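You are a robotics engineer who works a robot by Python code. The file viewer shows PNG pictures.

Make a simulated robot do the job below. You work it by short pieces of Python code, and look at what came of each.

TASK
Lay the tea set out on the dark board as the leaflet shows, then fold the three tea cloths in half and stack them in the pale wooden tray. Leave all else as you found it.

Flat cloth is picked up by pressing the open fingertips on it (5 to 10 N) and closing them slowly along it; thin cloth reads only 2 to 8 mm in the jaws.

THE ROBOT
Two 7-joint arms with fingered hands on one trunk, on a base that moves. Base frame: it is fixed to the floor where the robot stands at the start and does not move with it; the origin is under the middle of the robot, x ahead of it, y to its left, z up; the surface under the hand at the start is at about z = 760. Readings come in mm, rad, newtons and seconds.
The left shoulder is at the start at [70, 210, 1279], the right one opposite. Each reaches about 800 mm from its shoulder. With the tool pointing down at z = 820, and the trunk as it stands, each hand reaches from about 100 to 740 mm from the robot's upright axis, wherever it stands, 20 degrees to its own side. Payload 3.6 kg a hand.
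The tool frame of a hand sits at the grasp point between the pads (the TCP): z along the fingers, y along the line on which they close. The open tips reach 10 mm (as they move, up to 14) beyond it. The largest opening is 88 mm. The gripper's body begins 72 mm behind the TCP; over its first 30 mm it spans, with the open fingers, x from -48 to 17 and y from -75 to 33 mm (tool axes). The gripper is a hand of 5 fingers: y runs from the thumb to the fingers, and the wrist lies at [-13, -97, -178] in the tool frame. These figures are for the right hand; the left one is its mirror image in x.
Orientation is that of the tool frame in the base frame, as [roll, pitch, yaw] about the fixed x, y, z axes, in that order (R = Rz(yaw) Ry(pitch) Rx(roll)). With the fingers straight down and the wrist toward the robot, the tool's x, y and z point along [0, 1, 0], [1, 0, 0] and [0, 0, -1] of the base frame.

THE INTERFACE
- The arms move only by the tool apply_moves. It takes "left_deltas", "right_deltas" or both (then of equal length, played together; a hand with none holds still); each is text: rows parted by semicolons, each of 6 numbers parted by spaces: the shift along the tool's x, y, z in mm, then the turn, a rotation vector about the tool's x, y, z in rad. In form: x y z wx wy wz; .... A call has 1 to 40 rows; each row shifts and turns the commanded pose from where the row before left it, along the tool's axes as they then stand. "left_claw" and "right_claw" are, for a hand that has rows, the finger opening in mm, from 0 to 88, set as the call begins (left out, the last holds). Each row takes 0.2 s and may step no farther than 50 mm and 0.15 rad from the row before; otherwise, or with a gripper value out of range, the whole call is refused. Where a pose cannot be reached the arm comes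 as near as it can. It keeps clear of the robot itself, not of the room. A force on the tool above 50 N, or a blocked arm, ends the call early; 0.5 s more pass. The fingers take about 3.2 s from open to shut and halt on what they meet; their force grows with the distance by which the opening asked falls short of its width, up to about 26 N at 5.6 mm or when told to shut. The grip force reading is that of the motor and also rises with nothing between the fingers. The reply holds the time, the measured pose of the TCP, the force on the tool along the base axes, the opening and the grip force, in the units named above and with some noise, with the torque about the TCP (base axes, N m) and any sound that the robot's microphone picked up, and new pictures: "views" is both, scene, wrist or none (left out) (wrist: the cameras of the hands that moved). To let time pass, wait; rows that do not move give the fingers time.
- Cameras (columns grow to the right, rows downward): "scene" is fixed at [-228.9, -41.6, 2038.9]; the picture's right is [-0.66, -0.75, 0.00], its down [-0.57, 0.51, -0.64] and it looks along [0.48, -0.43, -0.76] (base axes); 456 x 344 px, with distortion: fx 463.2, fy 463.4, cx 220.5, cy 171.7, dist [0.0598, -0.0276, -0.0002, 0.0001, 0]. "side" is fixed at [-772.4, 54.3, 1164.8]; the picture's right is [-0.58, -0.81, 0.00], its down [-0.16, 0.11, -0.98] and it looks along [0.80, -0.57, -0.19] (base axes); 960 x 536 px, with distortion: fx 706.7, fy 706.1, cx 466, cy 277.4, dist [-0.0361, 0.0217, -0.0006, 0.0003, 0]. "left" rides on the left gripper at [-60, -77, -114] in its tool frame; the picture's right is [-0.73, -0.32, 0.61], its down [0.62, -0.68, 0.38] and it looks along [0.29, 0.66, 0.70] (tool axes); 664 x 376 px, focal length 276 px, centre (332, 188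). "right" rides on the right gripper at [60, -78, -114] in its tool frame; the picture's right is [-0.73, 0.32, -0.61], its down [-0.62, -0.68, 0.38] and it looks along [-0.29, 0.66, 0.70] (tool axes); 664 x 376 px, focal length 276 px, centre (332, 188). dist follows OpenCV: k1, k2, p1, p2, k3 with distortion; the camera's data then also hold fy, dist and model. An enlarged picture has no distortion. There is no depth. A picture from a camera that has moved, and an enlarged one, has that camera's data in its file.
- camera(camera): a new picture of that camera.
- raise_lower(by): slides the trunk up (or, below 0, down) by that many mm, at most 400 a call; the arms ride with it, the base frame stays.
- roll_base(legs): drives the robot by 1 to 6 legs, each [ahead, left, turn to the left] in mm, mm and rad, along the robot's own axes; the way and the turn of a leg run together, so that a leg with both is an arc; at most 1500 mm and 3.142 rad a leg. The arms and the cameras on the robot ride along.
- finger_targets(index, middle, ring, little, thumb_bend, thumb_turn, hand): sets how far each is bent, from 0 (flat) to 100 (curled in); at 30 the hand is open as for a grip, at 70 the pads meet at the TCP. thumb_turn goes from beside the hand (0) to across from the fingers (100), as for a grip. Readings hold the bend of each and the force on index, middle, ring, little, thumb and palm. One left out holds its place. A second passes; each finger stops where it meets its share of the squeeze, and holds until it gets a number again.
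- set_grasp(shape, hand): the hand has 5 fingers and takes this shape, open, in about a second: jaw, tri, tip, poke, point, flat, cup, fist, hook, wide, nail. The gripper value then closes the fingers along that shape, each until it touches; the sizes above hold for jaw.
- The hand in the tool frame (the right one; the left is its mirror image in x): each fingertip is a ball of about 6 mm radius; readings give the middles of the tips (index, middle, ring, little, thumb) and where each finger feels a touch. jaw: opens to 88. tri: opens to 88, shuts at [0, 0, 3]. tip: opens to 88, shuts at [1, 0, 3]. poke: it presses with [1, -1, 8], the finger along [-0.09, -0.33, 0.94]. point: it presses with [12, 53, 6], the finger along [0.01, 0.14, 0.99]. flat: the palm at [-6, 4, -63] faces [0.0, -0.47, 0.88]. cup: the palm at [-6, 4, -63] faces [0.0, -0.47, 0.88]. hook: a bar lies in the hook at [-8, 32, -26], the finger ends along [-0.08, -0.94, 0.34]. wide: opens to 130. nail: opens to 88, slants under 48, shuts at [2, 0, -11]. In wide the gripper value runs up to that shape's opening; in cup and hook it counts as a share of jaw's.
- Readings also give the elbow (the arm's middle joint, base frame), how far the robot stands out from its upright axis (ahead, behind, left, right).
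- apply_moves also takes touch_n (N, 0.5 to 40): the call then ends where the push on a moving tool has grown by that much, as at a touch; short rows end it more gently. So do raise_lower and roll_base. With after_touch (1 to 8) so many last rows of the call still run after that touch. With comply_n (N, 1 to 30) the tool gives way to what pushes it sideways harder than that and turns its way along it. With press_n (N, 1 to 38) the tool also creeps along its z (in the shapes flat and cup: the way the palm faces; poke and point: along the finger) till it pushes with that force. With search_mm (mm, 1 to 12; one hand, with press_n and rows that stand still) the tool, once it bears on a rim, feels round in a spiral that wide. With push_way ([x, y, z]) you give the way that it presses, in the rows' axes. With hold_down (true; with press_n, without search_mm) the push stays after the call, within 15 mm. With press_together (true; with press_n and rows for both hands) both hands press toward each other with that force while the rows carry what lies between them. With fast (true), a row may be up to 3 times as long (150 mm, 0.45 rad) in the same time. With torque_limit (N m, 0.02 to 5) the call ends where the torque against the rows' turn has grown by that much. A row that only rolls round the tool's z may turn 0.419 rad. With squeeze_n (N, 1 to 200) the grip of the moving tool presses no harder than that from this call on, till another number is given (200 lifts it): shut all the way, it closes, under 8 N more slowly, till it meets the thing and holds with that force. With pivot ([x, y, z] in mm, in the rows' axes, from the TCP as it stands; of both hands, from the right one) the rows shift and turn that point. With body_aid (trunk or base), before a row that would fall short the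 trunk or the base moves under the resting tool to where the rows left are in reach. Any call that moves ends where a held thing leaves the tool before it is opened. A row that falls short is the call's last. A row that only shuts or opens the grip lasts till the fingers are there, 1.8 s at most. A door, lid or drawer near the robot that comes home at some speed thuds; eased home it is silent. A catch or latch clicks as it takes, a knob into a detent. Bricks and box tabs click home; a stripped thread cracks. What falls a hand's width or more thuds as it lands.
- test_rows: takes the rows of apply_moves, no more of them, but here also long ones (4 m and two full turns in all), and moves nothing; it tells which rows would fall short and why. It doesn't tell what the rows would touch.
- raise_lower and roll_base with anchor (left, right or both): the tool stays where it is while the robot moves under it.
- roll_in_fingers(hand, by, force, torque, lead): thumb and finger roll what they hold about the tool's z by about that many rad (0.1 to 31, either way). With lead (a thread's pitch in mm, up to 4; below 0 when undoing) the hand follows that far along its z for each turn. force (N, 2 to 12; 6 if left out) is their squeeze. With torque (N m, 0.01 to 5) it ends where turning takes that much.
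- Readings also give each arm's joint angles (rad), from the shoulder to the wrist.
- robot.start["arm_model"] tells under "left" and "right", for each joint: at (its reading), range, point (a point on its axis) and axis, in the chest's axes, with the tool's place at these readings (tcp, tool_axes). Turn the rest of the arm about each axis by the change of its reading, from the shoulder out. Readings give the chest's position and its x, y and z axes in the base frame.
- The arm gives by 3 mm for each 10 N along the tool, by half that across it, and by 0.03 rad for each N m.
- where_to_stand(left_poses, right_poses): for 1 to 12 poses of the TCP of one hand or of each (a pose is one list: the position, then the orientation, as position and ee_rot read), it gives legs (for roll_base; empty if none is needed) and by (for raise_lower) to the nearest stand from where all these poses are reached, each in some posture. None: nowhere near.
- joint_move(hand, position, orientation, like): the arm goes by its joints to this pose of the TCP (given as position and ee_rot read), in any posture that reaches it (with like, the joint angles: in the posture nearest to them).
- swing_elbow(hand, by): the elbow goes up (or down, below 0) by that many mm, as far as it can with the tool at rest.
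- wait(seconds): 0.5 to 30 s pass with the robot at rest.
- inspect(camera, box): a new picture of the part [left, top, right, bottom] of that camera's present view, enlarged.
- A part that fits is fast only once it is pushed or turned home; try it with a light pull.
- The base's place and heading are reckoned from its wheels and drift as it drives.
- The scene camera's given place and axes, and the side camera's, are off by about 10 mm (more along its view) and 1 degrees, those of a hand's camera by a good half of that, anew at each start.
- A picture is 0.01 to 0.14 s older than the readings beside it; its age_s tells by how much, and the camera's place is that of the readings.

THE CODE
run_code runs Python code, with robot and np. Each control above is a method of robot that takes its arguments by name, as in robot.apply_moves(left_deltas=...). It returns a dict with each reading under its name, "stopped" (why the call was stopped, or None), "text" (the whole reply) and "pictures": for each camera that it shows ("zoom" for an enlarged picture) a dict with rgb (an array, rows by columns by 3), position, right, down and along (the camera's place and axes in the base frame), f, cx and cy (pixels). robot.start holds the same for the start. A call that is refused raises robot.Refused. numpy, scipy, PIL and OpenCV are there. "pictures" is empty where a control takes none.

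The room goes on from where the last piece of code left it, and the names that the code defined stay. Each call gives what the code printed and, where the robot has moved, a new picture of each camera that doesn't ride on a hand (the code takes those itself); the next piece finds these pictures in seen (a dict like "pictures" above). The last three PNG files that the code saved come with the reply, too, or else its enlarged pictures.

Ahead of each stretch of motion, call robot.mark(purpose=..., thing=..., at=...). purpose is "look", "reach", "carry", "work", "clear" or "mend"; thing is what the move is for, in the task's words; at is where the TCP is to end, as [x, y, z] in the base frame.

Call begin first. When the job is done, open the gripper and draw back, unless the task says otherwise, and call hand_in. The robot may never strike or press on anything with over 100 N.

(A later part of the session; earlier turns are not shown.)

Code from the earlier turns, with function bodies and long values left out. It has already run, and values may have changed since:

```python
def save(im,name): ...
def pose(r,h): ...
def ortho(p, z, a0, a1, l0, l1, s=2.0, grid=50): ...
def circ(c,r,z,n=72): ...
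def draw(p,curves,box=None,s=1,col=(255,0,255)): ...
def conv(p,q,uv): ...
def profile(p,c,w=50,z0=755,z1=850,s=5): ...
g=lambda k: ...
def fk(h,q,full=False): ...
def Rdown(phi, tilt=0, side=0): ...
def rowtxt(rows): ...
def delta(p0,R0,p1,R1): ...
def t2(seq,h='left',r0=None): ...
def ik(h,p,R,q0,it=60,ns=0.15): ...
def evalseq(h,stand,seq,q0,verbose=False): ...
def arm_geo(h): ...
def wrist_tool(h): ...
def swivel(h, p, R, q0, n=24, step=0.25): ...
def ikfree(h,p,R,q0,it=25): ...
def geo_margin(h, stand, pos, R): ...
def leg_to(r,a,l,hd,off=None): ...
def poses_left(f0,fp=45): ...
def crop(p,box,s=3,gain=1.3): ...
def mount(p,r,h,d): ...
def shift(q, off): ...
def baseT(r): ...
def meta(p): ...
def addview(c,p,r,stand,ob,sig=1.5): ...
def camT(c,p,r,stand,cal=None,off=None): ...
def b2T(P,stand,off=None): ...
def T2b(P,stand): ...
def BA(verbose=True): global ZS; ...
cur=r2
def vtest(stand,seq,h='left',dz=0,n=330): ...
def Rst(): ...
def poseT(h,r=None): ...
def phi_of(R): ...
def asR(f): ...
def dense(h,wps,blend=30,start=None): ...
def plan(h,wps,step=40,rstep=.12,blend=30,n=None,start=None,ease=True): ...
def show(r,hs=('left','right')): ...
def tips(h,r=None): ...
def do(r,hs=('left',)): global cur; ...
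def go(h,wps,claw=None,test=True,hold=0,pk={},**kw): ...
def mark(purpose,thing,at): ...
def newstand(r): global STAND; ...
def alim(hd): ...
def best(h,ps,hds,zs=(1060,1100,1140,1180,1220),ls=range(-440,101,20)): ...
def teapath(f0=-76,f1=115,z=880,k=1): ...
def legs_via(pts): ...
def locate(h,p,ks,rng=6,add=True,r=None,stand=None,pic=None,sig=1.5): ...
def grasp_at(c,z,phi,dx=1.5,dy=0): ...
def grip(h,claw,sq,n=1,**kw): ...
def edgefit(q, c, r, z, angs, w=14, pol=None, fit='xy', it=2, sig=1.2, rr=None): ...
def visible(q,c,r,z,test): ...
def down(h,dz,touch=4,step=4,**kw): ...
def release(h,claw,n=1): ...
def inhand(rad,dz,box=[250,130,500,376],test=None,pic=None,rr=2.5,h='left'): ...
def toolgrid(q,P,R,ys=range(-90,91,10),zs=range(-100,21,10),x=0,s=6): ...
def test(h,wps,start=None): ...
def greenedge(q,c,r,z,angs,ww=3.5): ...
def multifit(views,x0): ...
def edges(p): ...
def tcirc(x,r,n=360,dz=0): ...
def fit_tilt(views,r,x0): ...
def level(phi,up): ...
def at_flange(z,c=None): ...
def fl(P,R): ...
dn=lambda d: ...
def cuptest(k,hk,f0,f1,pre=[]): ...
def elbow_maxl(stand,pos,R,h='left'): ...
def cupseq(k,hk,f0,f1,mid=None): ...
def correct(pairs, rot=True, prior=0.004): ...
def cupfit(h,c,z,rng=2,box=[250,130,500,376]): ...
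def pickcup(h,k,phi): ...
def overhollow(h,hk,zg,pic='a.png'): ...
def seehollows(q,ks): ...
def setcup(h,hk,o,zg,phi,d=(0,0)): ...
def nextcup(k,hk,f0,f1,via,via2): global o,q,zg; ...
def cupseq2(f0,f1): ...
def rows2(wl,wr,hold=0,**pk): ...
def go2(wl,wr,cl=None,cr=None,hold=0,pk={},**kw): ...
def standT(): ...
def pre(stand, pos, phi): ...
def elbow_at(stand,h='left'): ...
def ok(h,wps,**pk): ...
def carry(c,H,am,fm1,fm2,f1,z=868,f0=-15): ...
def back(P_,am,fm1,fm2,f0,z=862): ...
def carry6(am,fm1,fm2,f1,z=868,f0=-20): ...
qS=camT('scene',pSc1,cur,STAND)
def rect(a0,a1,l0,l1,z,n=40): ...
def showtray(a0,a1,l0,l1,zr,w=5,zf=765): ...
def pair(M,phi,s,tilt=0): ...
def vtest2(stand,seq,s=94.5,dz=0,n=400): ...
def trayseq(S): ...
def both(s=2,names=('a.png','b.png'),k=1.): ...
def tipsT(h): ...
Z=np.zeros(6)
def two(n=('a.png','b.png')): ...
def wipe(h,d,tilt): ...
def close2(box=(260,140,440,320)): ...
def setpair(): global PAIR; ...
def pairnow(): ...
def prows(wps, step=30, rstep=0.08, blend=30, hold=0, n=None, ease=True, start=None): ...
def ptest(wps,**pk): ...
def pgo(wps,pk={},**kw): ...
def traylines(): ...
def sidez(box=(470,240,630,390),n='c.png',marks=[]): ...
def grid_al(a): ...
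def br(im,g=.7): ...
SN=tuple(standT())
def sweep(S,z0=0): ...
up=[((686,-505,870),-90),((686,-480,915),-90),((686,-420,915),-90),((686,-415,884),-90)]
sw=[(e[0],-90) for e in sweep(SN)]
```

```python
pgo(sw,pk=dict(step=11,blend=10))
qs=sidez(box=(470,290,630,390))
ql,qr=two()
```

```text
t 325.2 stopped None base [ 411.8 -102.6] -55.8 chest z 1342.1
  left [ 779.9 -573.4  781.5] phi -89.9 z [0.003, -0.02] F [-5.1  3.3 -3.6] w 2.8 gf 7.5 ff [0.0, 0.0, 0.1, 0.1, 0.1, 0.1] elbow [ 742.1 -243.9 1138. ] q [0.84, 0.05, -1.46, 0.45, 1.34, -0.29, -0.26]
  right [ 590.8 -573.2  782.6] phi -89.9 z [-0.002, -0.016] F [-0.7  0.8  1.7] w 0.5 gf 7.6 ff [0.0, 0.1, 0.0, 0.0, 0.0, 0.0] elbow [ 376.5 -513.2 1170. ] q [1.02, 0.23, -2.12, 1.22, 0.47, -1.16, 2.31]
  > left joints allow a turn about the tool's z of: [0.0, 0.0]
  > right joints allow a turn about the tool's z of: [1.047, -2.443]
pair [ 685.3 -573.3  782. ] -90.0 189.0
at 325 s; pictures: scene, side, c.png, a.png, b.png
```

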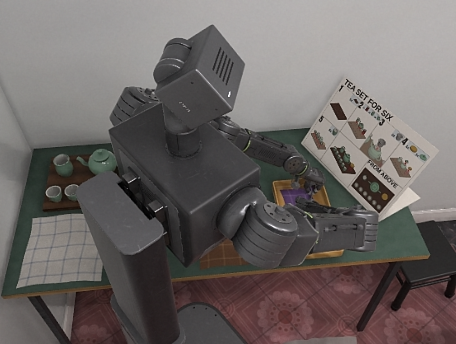

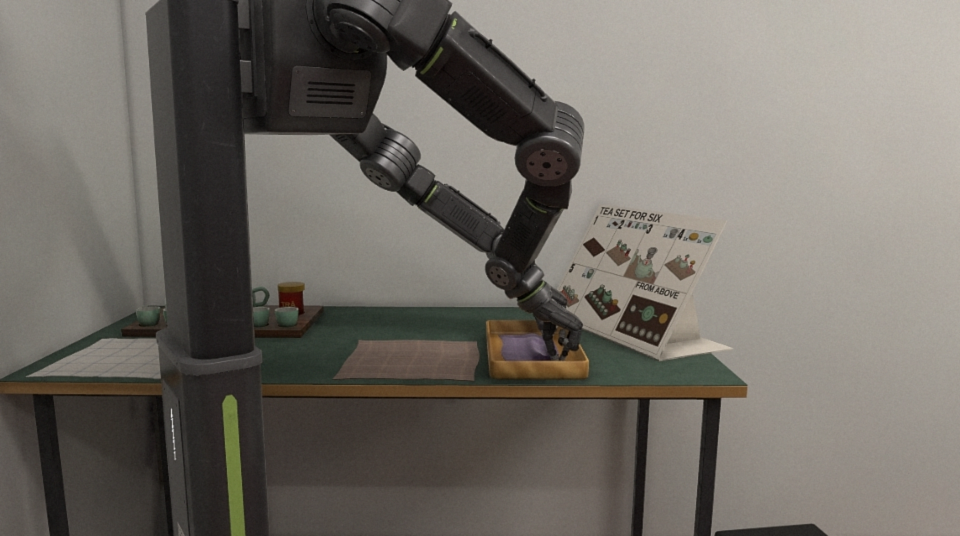

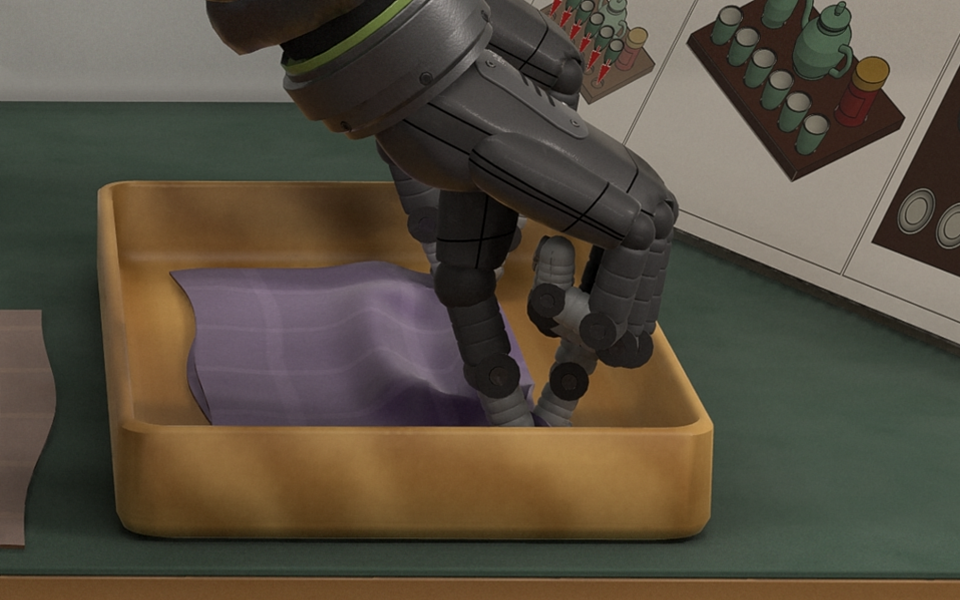

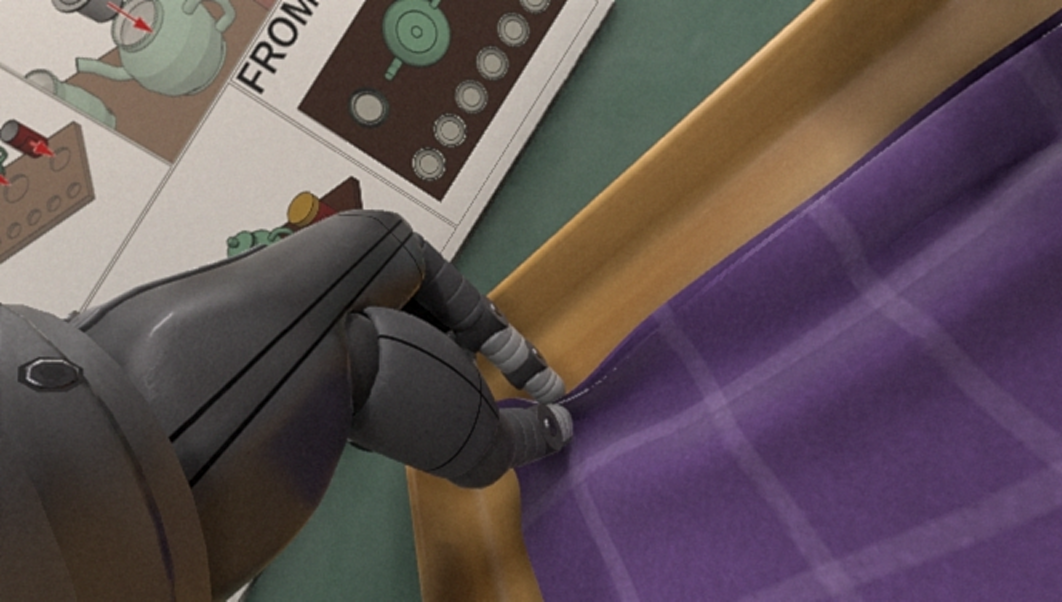

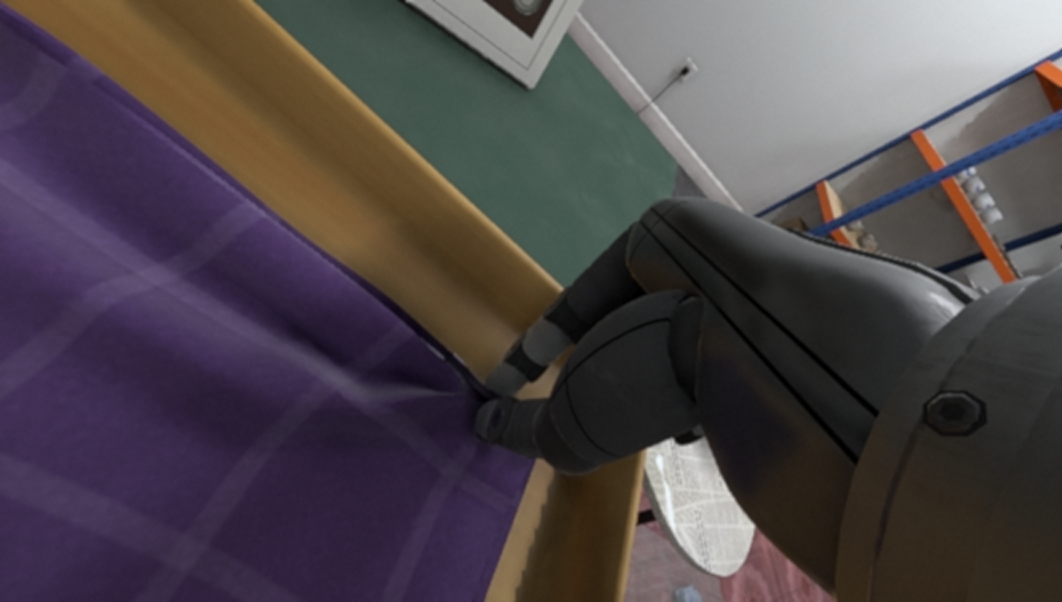

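```python
mark('clear','purple tea cloth',(591,-573,823))
rows=rowtxt([Z]*1)
do(robot.apply_moves(left_deltas=rows,right_deltas=rows,left_claw=24,right_claw=24),('left','right'))
do(robot.raise_lower(by=40),('left','right'))
qs=sidez(box=(470,290,630,390))
ql,qr=both(s=2,names=('a.png','a.png'))
save(br(np.hstack([ortho(ql,770,530,840,-630,-420,s=3),ortho(qr,770,530,840,-630,-420,s=3)])),'b.png')
```

```text
t 327.1 stopped None base [ 411.8 -102.6] -55.8 chest z 1342.1
  left [ 779.9 -573.4  781.5] phi -89.9 z [0.003, -0.02] F [-4.9  2.5 -3.4] w 24.2 gf 0.0 ff [0.1, 0.0, 0.1, 0.0, 0.0, 0.0] elbow [ 742.1 -243.9 1138. ] q [0.84, 0.05, -1.46, 0.45, 1.34, -0.29, -0.26]
  right [ 591.1 -573.1  782.7] phi -89.9 z [0.0, -0.016] F [-1.2  0.6  2. ] w 23.0 gf 0.0 ff [0.0, 0.0, 0.0, 0.0, 0.0, 0.0] elbow [ 377.3 -512.6 1170. ] q [1.02, 0.23, -2.12, 1.22, 0.47, -1.16, 2.31]
  > left_mean force: [-2.24, 4.99, -3.57]
  > right_mean force: [-0.18, 1.15, 1.51]
  > left joints allow a turn about the tool's z of: [0.0, 0.0]
  > right joints allow a turn about the tool's z of: [1.047, -2.443]
t 328.3 stopped None base [ 411.8 -102.6] -55.8 chest z 1381.1
  left [ 780.  -574.2  821.8] phi -89.9 z [0.003, -0.02] F [-4.2  2.4 -4. ] w 24.2 gf 0.1 ff [0.0, 0.1, 0.0, 0.0, 0.0, 0.0] elbow [ 744.8 -244.4 1179. ] q [0.85, 0.06, -1.51, 0.47, 1.34, -0.28, -0.22]
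  right [ 590.7 -572.9  822.1] phi -89.9 z [-0.002, -0.016] F [-0.5  0.3  1.8] w 23.0 gf 0.1 ff [0.0, 0.1, 0.0, 0.0, 0.0, 0.1] elbow [ 377.1 -514.  1210. ] q [1.02, 0.23, -2.13, 1.23, 0.47, -1.17, 2.31]
at 328 s; pictures: scene, side, c.png, a.png, b.png
```

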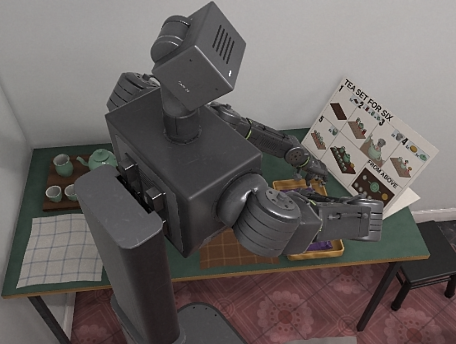

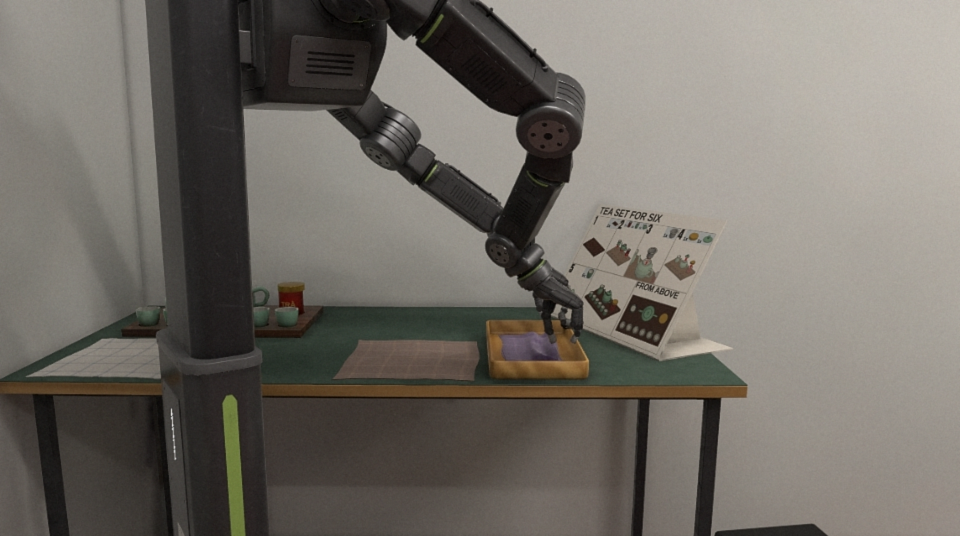

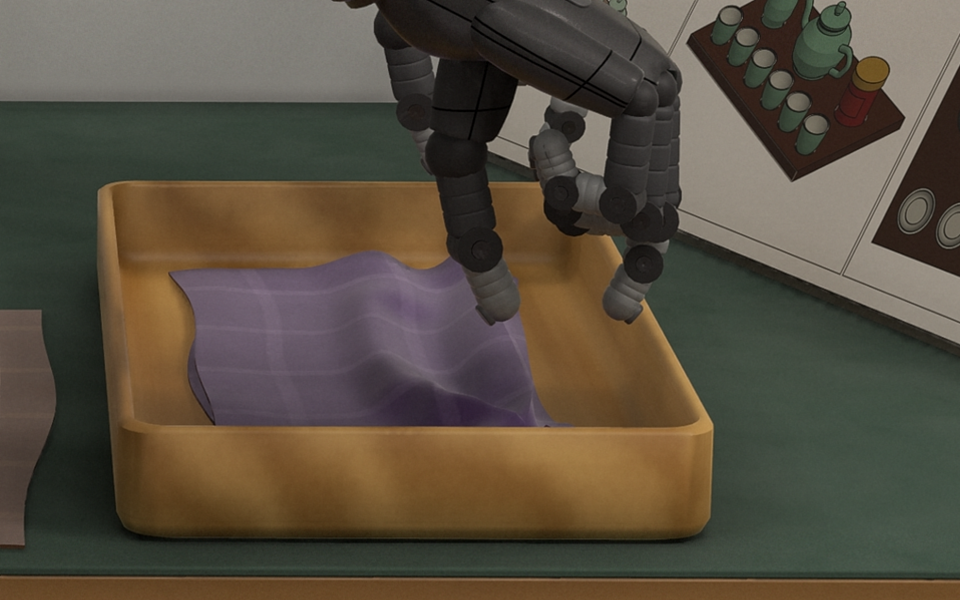

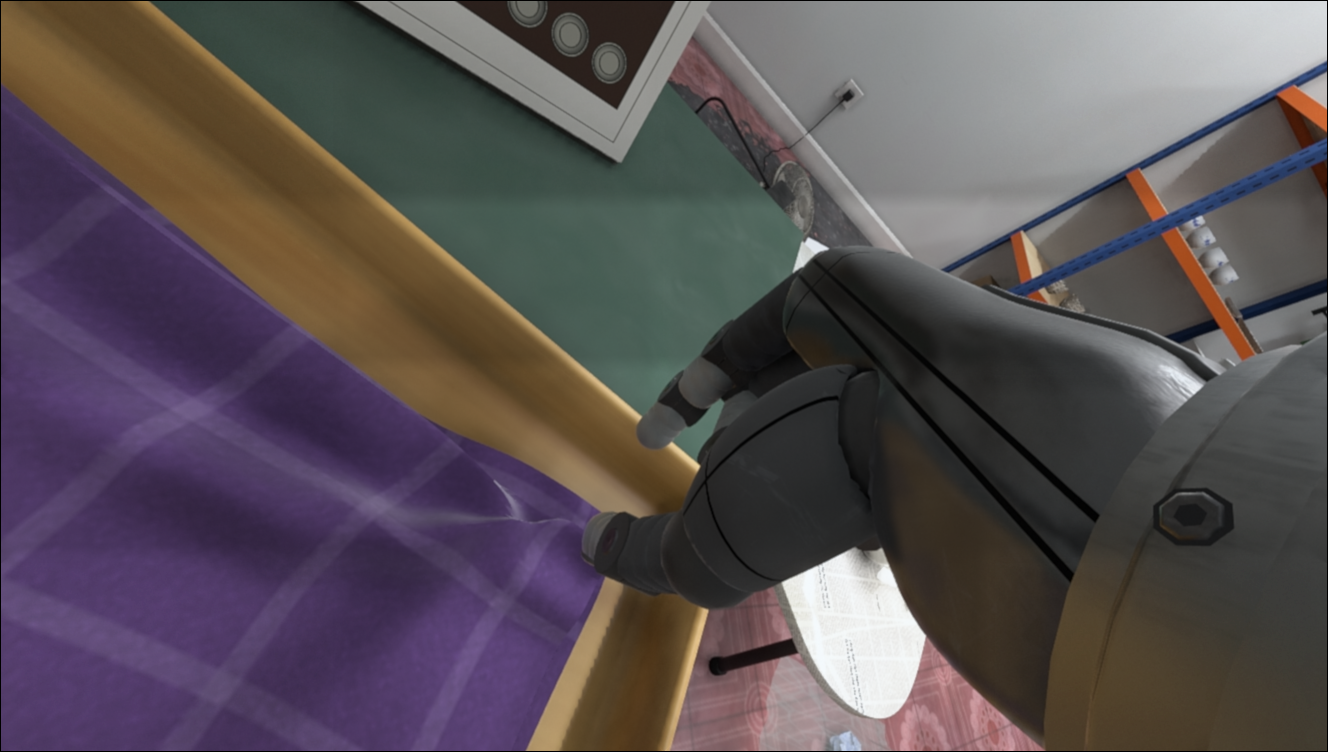

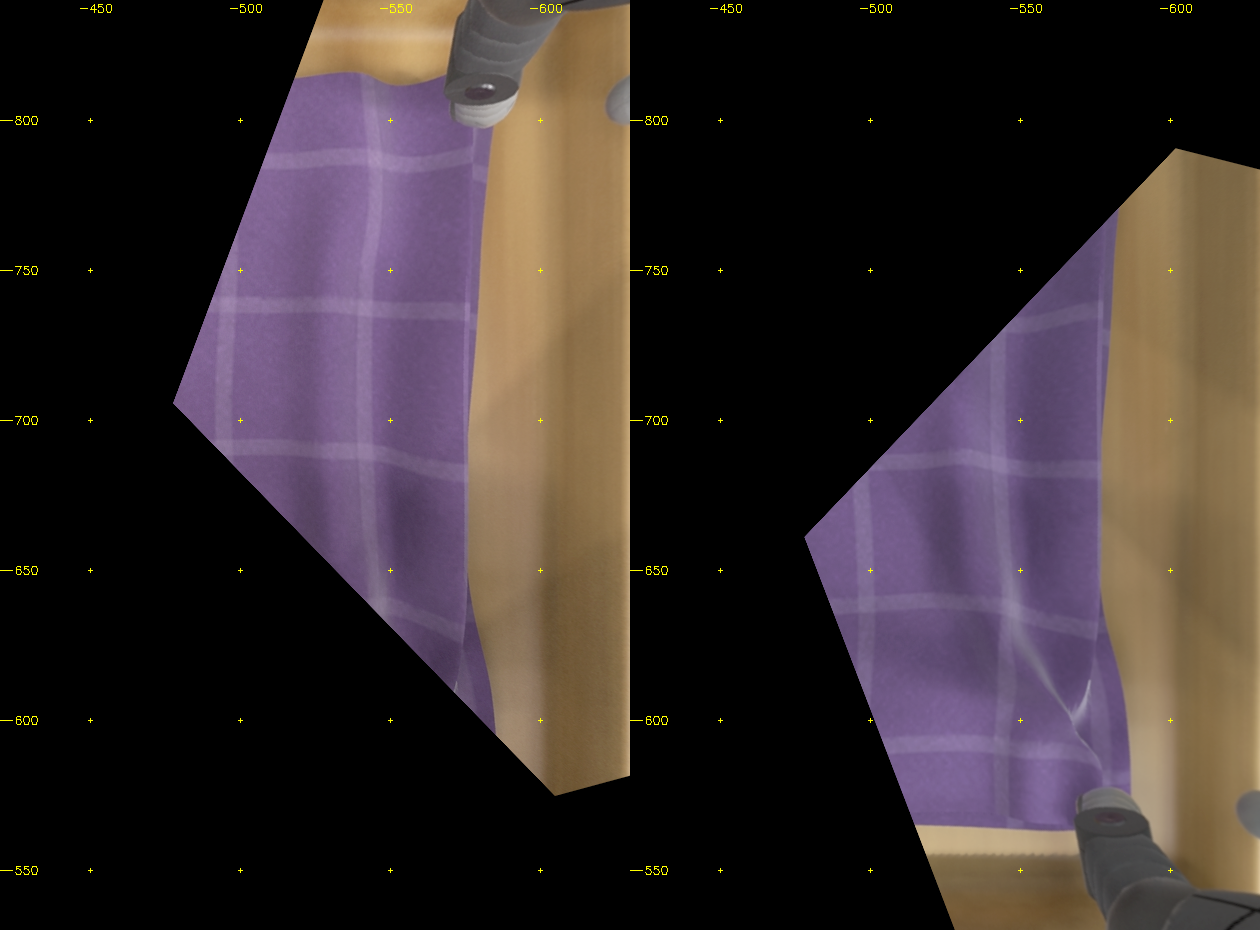

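```python
SN=tuple(standT())
toB=[((682,-520,845),-78),((672,-400,845),-40),((662,-300,825),-4),((662,-293,790),-2)]
setpair(); print(ptest(toB,step=30,rstep=.11,blend=25))
base=[(w[0],w[1],1,SN) for w in toB]+[((662,-293,769),-2,1,SN),((662,-293,880),-2,1,SN)]
for mid in[((680,-340,900),-30),((690,-380,900),-40),((700,-340,900),-45)]:
  for zt in(900,922):
    print(mid,zt,vtest2(SN,base+[((*mid[0][:2],zt),mid[1],1,SN),((686,-416,zt),-90,1,SN)],s=95))
save(ortho(qS,761,510,810,-450,-140,s=3),'a.png')
```

```text
pair [ 685.4 -573.6  822. ] -90.4 {'s': np.float64(94.64507382848831)}
OK 17
((680, -340, 900), -30) 900 OK
((680, -340, 900), -30) 922 OK
((690, -380, 900), -40) 900 OK
((690, -380, 900), -40) 922 OK
((700, -340, 900), -45) 900 OK
((700, -340, 900), -45) 922 OK
at 328 s; pictures: scene, side, a.png
```

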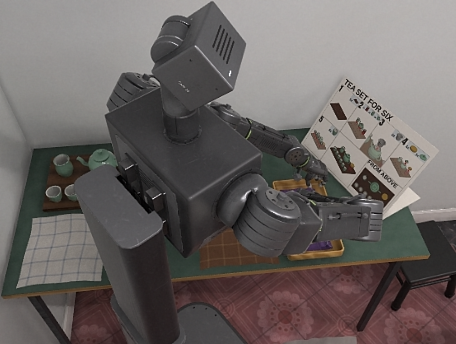

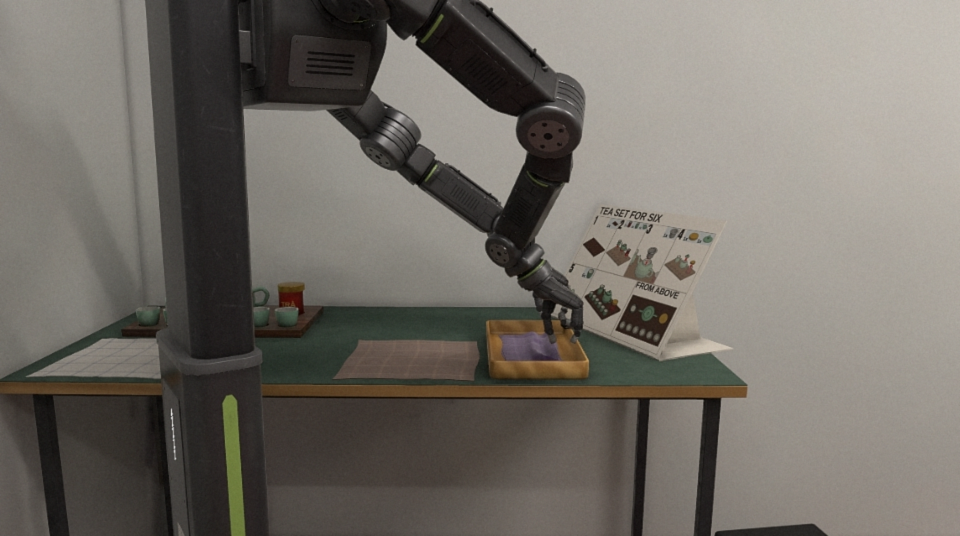

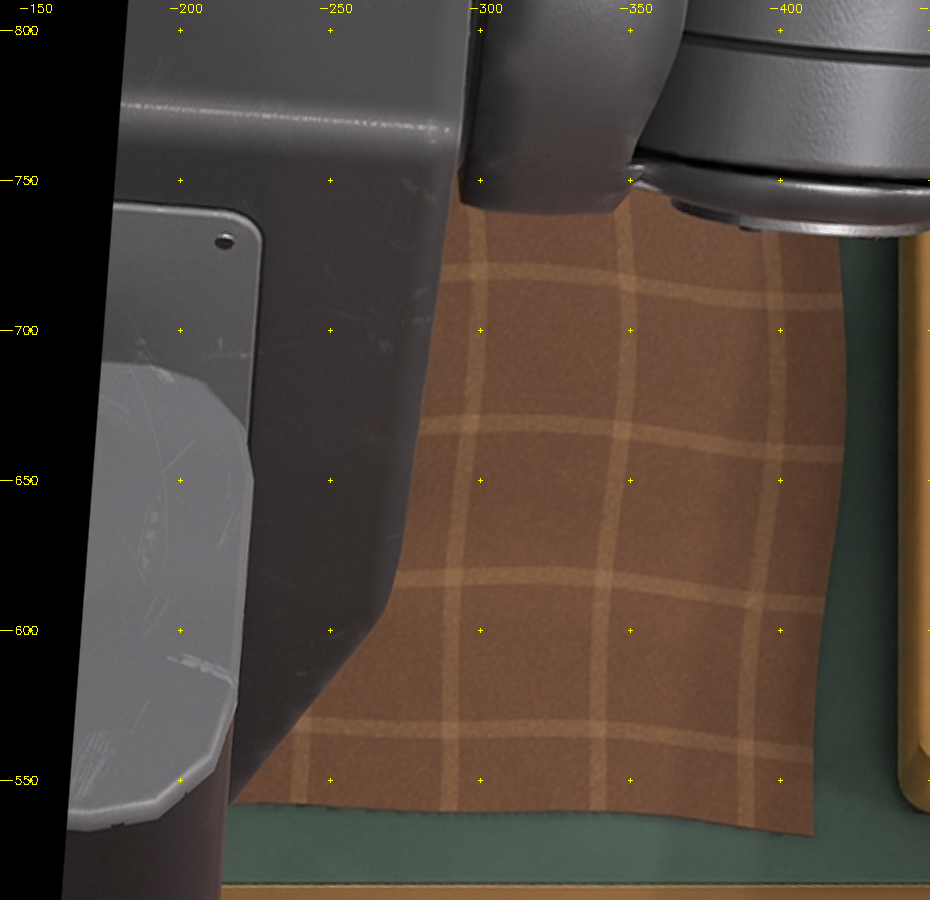

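```python
PAIR['s']=95.5
mark('reach','brown tea cloth',(658.5,-389,770))
pgo([((682,-520,845),-78),((672,-400,848),-40),((662,-297,828),-4),((661.5,-293.5,783),-1.8)],pk=dict(step=30,rstep=.11,blend=25),left_claw=32,right_claw=32)
ql,qr=both(s=2,k=.7)
save(br(np.hstack([ortho(ql,761,560,800,-294,-144,s=3.5),ortho(qr,761,560,800,-444,-294,s=3.5)])),'c.png'); print(tipsT('left')[[0,4]],tipsT('right')[[0,4]])
```

```text
t 332.2 stopped None base [ 411.8 -102.6] -55.8 chest z 1381.1
  left [ 664.8 -195.4  784.4] phi -2.1 z [0.016, 0.001] F [ 1.9 -0.8  1.2] w 31.3 gf 0.0 ff [0.1, 0.0, 0.0, 0.0, 0.0, 0.0] elbow [ 593.8   77.1 1100. ] q [-0.48, 0.19, -0.62, 1.67, -0.83, -1.3, 1.87]
  right [ 659.8 -388.9  783.5] phi -1.8 z [0.013, -0.003] F [ 0.  -0.6 -1.9] w 29.0 gf 0.1 ff [0.0, 0.0, 0.1, 0.1, 0.0, 0.2] elbow [ 373.1 -481.1 1170. ] q [0.86, 0.18, -2.11, 1.24, -0.03, -0.42, 1.38]
  > left joints allow a turn about the tool's z of: [2.967, -0.524]
  > right joints allow a turn about the tool's z of: [1.571, -1.396]
pair [ 662.3 -292.2  784. ] -1.5 193.6
[[ 686.7 -195.9  781.1]
 [ 642.1 -194.9  781.5]] [[ 682.3 -389.5  780. ]
 [ 638.7 -387.5  779.7]]
at 332 s; pictures: scene, side, a.png, b.png, c.png
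```

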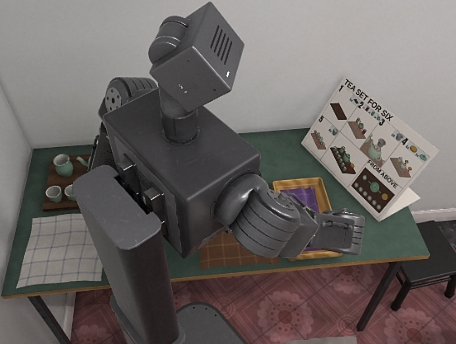

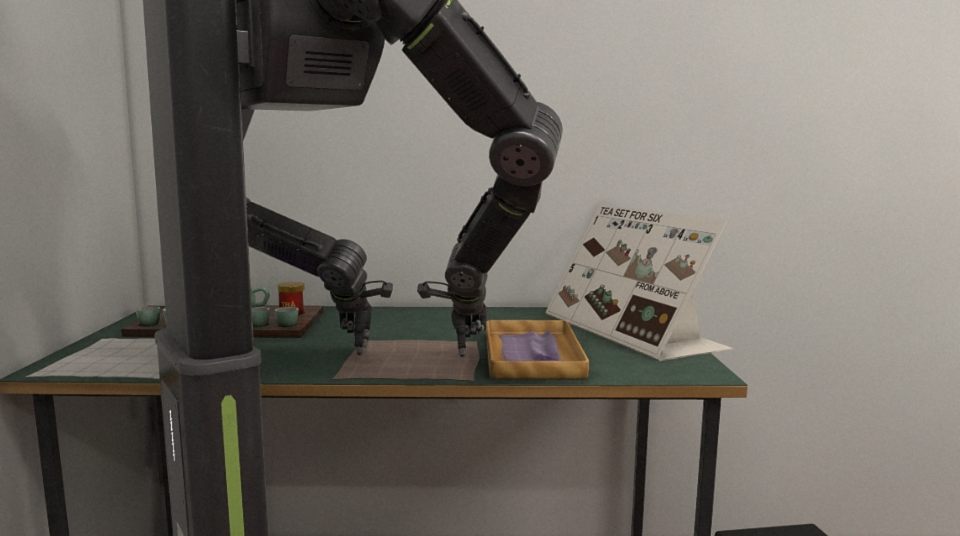

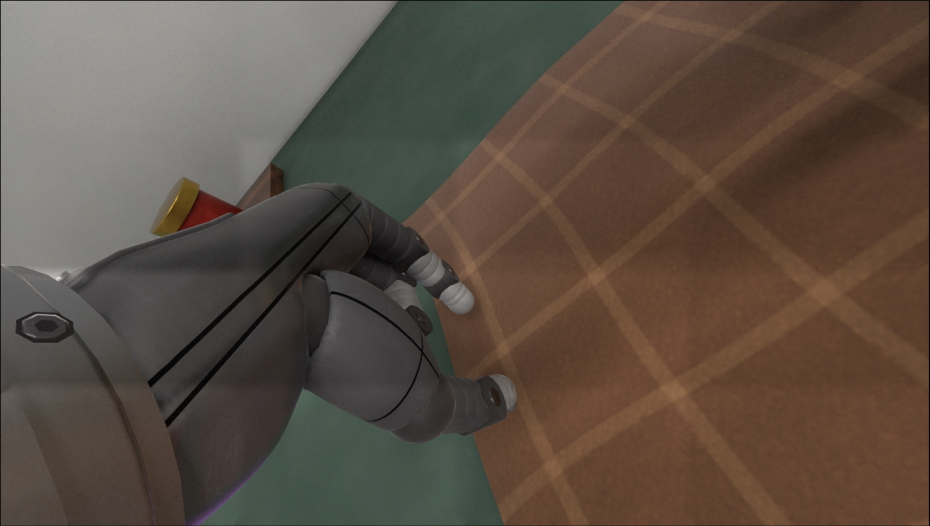

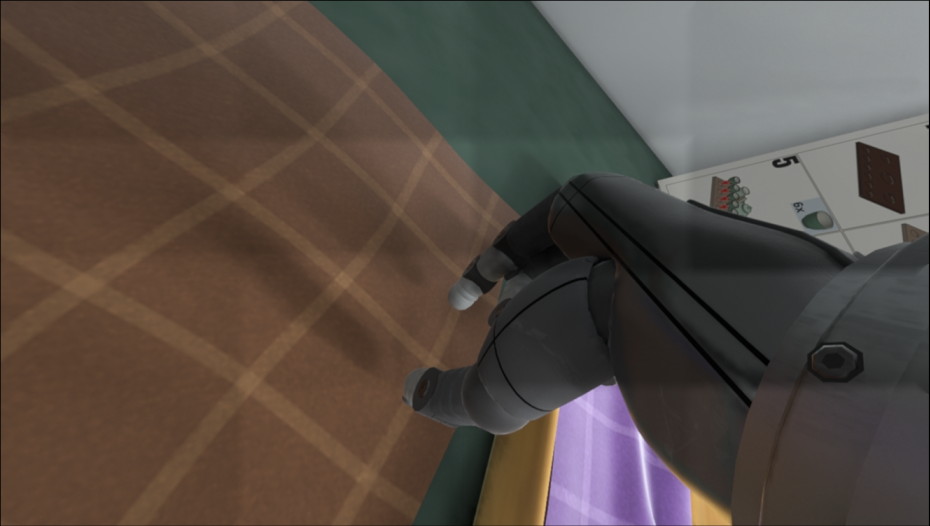

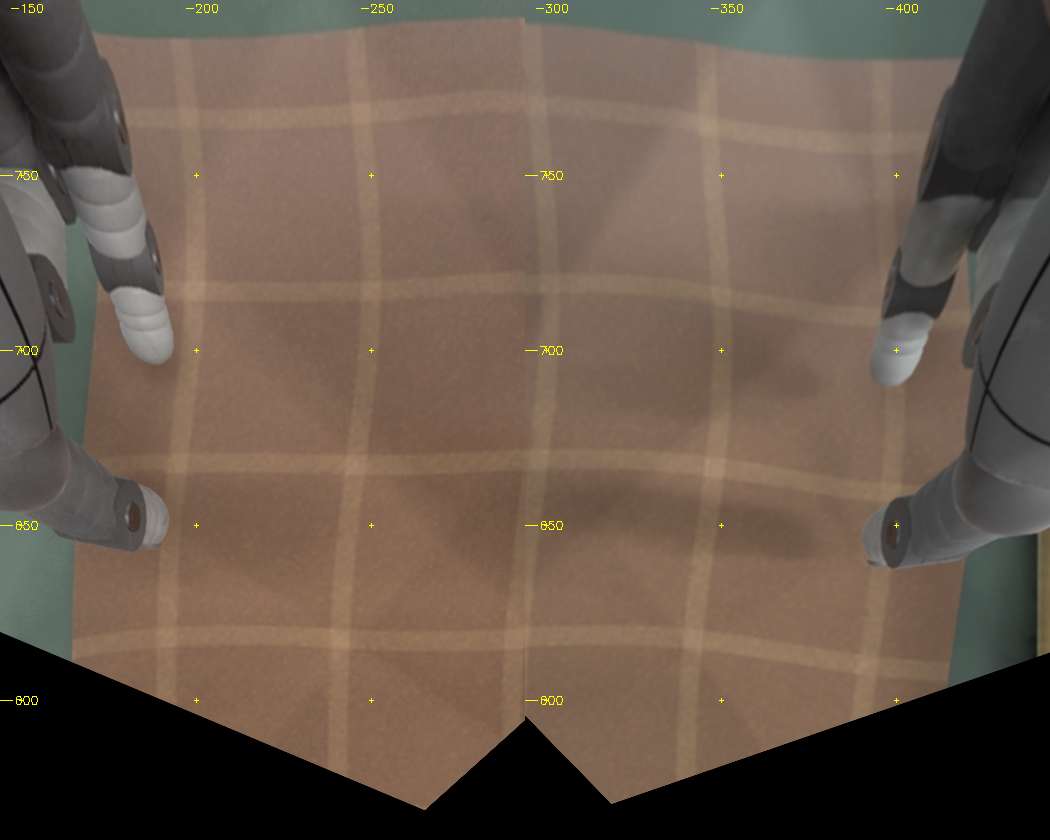

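```python
mark('work','brown tea cloth',(658,-389,769))
R0=Rdown(-2.2,1.)
go2([((665.5,-197,771),R0)],[((657.8,-389,771),R0)],hold=4,pk=dict(step=5,ease=False),press_n=6)
print(tipsT('left')[[0,4]],tipsT('right')[[0,4]])
rows=rowtxt([Z]*6)
do(robot.apply_moves(left_deltas=rows,right_deltas=rows,left_claw=0,right_claw=0,press_n=6,squeeze_n=7.5),('left','right'))
print(tips('left')[[0,4]],tips('right')[[0,4]])
close2(); ql,qr=two(('b.png','b.png'))
save(br(np.hstack([ortho(ql,761,560,800,-294,-144,s=3),ortho(qr,761,560,800,-444,-294,s=3)])),'b.png')
```

```text
t 333.9 stopped None base [ 411.8 -102.6] -55.8 chest z 1381.0
  left [ 665.8 -196.8  773.4] phi -2.2 z [0.016, 0.001] F [ 0.8 -0.8  1.6] w 31.3 gf 0.1 ff [0.0, 0.0, 0.1, 0.0, 0.0, 0.1] elbow [ 594.8   70.6 1097. ] q [-0.46, 0.18, -0.62, 1.61, -0.83, -1.27, 1.89]
  right [ 658.  -388.3  771. ] phi -2.4 z [0.017, -0.003] F [ 0.  -0.2  6.7] w 29.9 gf 0.0 ff [0.0, 0.0, 0.0, 0.1, 0.2, 0.0] elbow [ 370.5 -470.7 1160. ] q [0.81, 0.17, -2.08, 1.17, -0.07, -0.39, 1.38]
  > left_mean force: [0.74, -1.35, 1.48]
  > right_mean force: [-0.31, -0.31, 11.27]
  > left joints allow a turn about the tool's z of: [5.76, -0.524]
  > right joints allow a turn about the tool's z of: [1.396, -1.222]
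[[ 687.7 -197.3  770.1]
 [ 643.1 -196.2  770.5]] [[ 680.4 -389.1  767.6]
 [ 636.9 -386.6  767.1]]
t 336.9 stopped None base [ 411.7 -102.7] -55.8 chest z 1381.1
  left [ 664.6 -197.5  770.9] phi -2.2 z [0.024, -0.003] F [ 0.6 -0.9  4.8] w 0.0 gf 7.6 ff [0.1, 0.0, 0.0, 0.1, 0.0, 0.1] elbow [ 593.3   69.3 1097. ] q [-0.45, 0.18, -0.62, 1.6, -0.85, -1.26, 1.9]
  right [ 656.4 -388.1  770.3] phi -2.4 z [0.018, -0.001] F [-3.1  0.6  5.9] w 0.0 gf 7.4 ff [0.0, 0.0, 0.1, 0.0, 0.0, 0.0] elbow [ 369.1 -470.5 1159. ] q [0.81, 0.18, -2.08, 1.17, -0.07, -0.39, 1.38]
  > left_mean force: [0.01, -1.29, 3.62]
  > right_mean force: [-2.73, 2.64, 5.54]
  > left joints allow a turn about the tool's z of: [5.76, -0.524]
  > right joints allow a turn about the tool's z of: [1.396, -1.222]
[[-2.3  1.9  3.6]
 [ 0.9 -5.4  3.3]] [[  2.8  -9.   -0.7]
 [ -0.2 -15.1   2.6]]
at 337 s; pictures: scene, side, a.png, b.png
```

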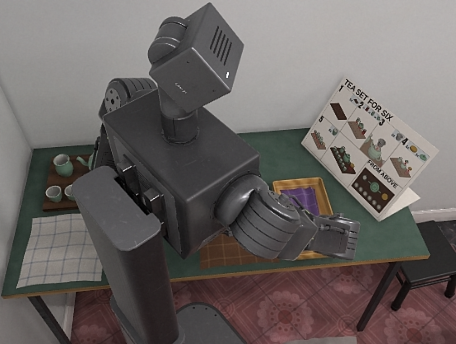

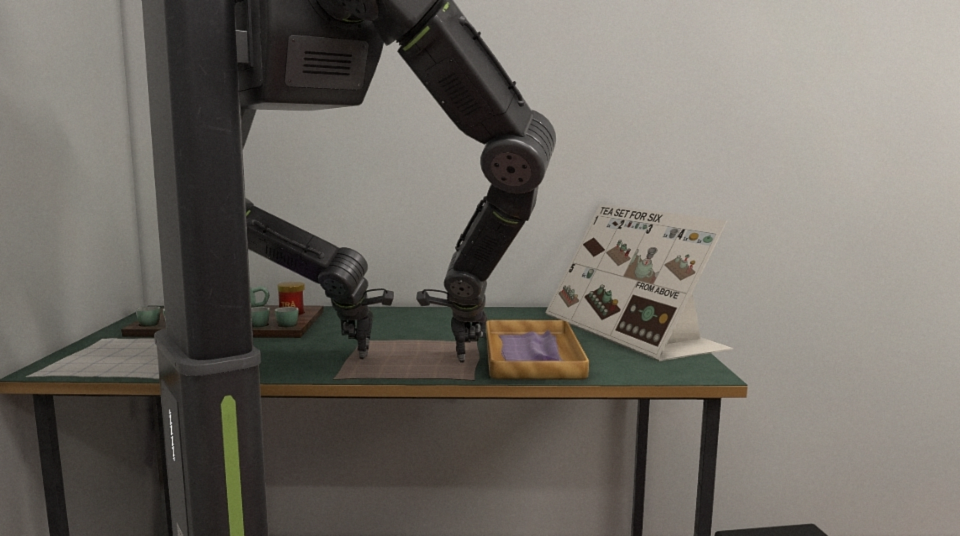

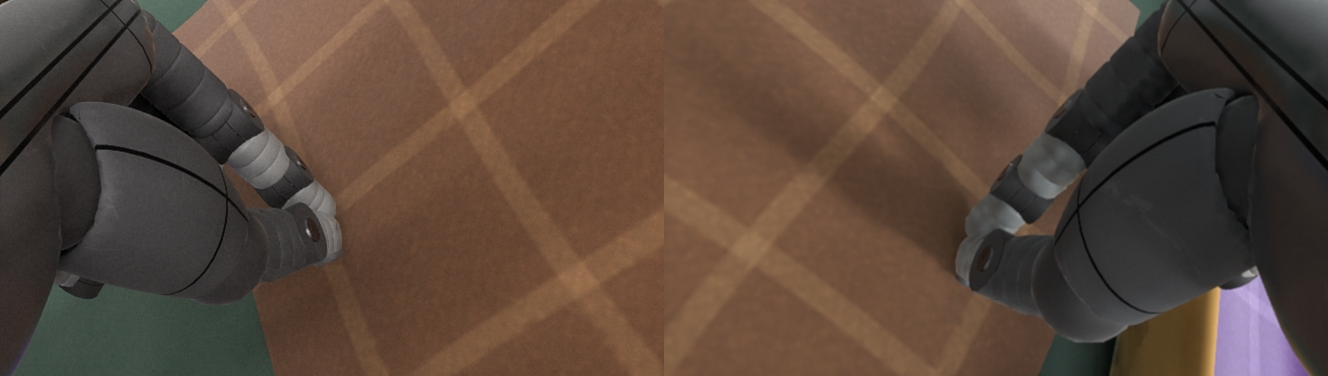

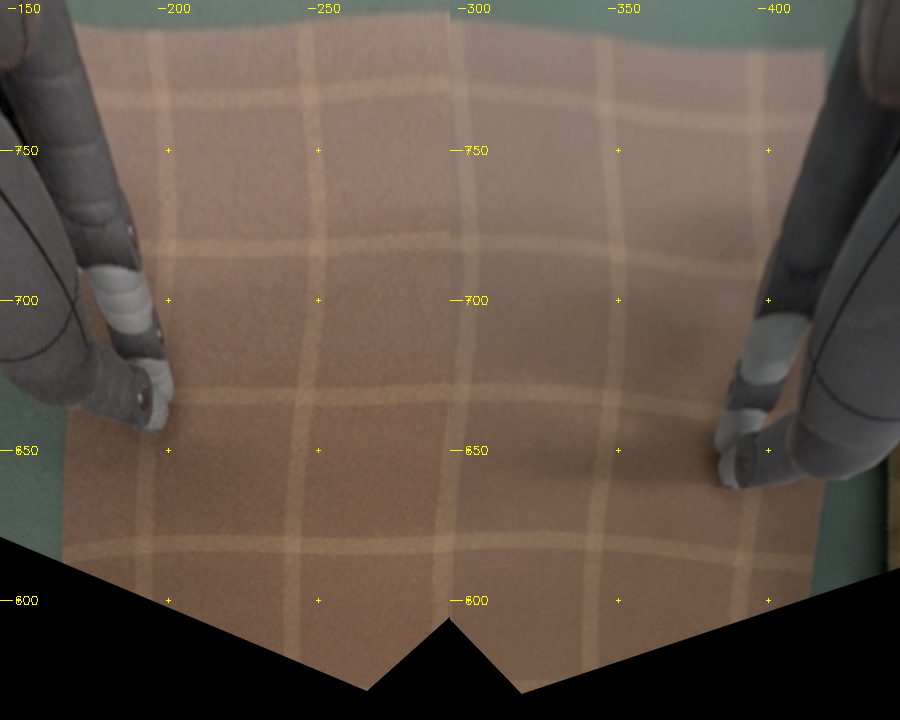

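```python
def ft(h,r=None):
    r=r or cur; R=pose(r,h)[1]
    return R.T@np.array(r[h+'_force']),R.T@np.array(r[h+'_torque'])
def cop(h,b):
    F,T=ft(h); F=F-b[0]; T=T-b[1]; return round(-F[2],1),round((T[0]*1000+9*F[1])/F[2],1),round(F[1],1)
mark('mend','brown tea cloth',(658,-389,770))
R0=Rdown(-2.2,-1.)
go2([((665.5,-197,777),R0)],[((657.8,-389,777),R0)],cl=38,cr=38,hold=7,pk=dict(step=4,ease=False))
B={h:ft(h) for h in('left','right')}; print(B); print(tips('left')[[0,4]],tips('right')[[0,4]])
go2([((665.5,-197,771),R0)],[((657.8,-389,771.5),R0)],hold=7,pk=dict(step=3,ease=False),press_n=5)
print(tipsT('left')[[0,4]],tipsT('right')[[0,4]],[cop(h,B[h]) for h in B])
```

```text
t 338.9 stopped None base [ 411.7 -102.7] -55.8 chest z 1381.0
  left [ 667.  -196.5  775.5] phi -2.2 z [-0.017, 0.004] F [ 1.4 -0.4  1.9] w 37.3 gf 0.1 ff [0.0, 0.0, 0.1, 0.0, 0.0, 0.0] elbow [ 597.    74.4 1098. ] q [-0.46, 0.19, -0.6, 1.64, -0.79, -1.26, 1.85]
  right [ 658.1 -389.6  774.5] phi -2.4 z [-0.01, 0.002] F [ 0.  -0.4 -1.5] w 35.9 gf 0.1 ff [0.0, 0.1, 0.1, 0.1, 0.0, 0.0] elbow [ 377.6 -475.4 1167. ] q [0.85, 0.16, -2.12, 1.19, 0.01, -0.4, 1.36]
  > left_mean force: [0.99, -1.16, 1.65]
  > right_mean force: [-0.37, -0.19, -1.73]
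  > left joints allow a turn about the tool's z of: [5.934, -0.524]
  > right joints allow a turn about the tool's z of: [1.396, -1.222]
{'left': (array([-0.3,  1.4, -1.9]), array([ 0.3,  0. , -0. ])), 'right': (array([-0.4,  0. ,  1.5]), array([-0.1,  0. , -0. ]))}
[[ -0.2  23.9   2.9]
 [ -0.5 -25.6   3.3]] [[ -0.1  24.9   3.4]
 [ -0.2 -26.3   3.6]]
t 341.3 stopped None base [ 411.7 -102.7] -55.8 chest z 1381.2
  left [ 664.8 -197.3  771. ] phi -2.1 z [-0.016, -0.004] F [ 0.1 -0.3  5.9] w 36.6 gf 0.0 ff [0.0, 0.0, 0.0, 0.0, 0.0, 0.0] elbow [ 595.9   72.5 1098. ] q [-0.46, 0.19, -0.6, 1.62, -0.8, -1.25, 1.87]
  right [ 658.6 -389.7  770.9] phi -2.0 z [-0.013, 0.002] F [-0.1 -2.4  5.5] w 38.2 gf 0.1 ff [0.5, 0.0, 0.0, 0.0, 0.1, 0.0] elbow [ 379.4 -472.9 1166. ] q [0.84, 0.15, -2.12, 1.16, 0.02, -0.38, 1.35]
  > left_mean force: [0.96, -0.75, 3.78]
  > right_mean force: [-0.86, -1.58, 6.02]
  > right_touch: [[2.9, 27.0, 10.4], -, -, -, -]
  > left joints allow a turn about the tool's z of: [5.934, -0.524]
  > right joints allow a turn about the tool's z of: [1.396, -1.222]
[[ 688.6 -197.4  766.8]
 [ 639.1 -196.8  768.1]] [[ 683.5 -390.6  767.2]
 [ 632.3 -388.9  767.6]] [(np.float64(4.0), np.float64(28.1), np.float64(-1.3)), (np.float64(7.0), np.float64(42.2), np.float64(-0.1))]
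at 341 s; pictures: scene, side
```

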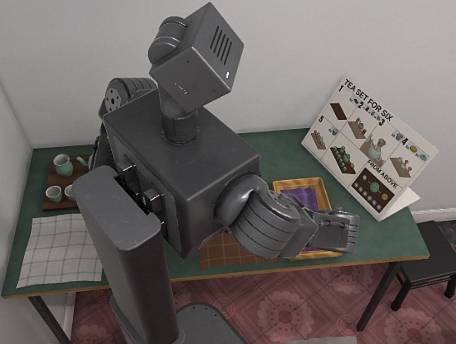

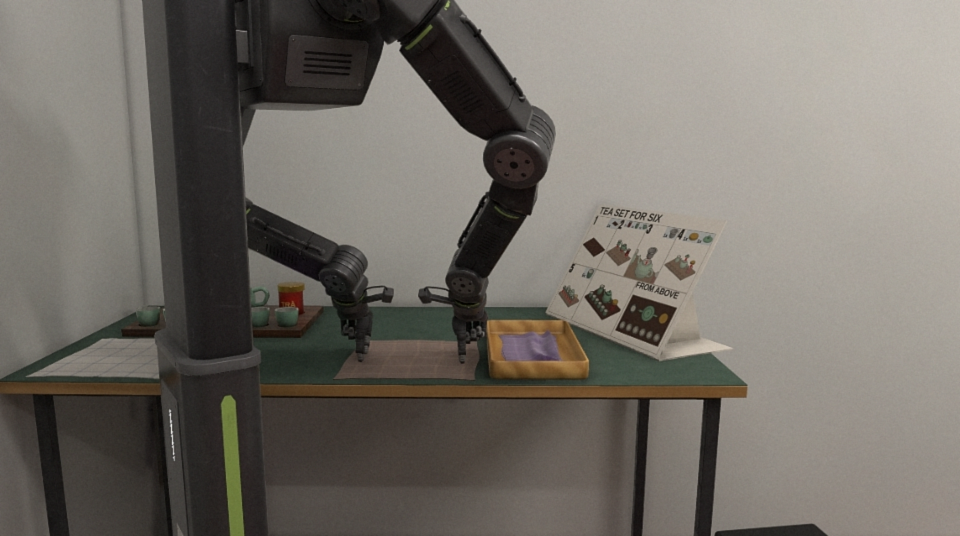

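```python
def retilt(dl,dr,n=4,press=5):
    a={h+'_deltas':rowtxt([np.array([0,0,0,-np.radians(d),0,0])]+[Z]*n) for h,d in(('left',dl),('right',dr))}
    do(robot.apply_moves(**a,press_n=press),('left','right')); print([cop(h,B[h]) for h in B],[ft(h)[1].tolist() for h in B])
print([B[h][1].tolist() for h in B],[ft(h)[1].tolist() for h in B])
retilt(1.0,1.0)
```

```text
[[0.28704595567579827, 0.04138005515215845, -0.02987156450157939], [-0.06894576777088432, 0.04164795210858746, -0.010579659334973608]] [[0.18755384375335976, 0.09343144020194277, -0.06240289797061604], [-0.3631202359317431, 0.0550153471468854, 0.028583313929334116]]
t 342.7 stopped None base [ 411.8 -102.6] -55.8 chest z 1381.1
  left [ 665.  -197.2  770.7] phi -2.1 z [-0.004, -0.005] F [-0.4  0.2  6.2] w 38.0 gf 0.1 ff [0.0, 0.1, 0.1, 0.0, 0.0, 0.1] elbow [ 594.3   71.3 1097. ] q [-0.46, 0.18, -0.61, 1.61, -0.81, -1.25, 1.88]
  right [ 658.8 -389.5  770.6] phi -2.1 z [-0.0, 0.0] F [ 0.5 -1.1  4.8] w 38.4 gf 0.0 ff [0.0, 0.0, 0.0, 0.0, 0.0, 0.0] elbow [ 376.  -471.6 1163. ] q [0.83, 0.16, -2.1, 1.16, -0.02, -0.38, 1.35]
  > left_mean force: [-0.07, 0.03, 4.15]
  > right_mean force: [-0.42, -1.25, 4.7]
  > left joints allow a turn about the tool's z of: [5.934, -0.524]
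  > right joints allow a turn about the tool's z of: [1.396, -1.222]
[(np.float64(4.3), np.float64(40.6), np.float64(-1.8)), (np.float64(6.3), np.float64(9.2), np.float64(0.5))] [[0.1296311280253273, 0.10125653398774138, -0.07101327320769381], [-0.13151237210574745, 0.026546414472680163, 0.009989187242418138]]
at 343 s; pictures: scene, side
```

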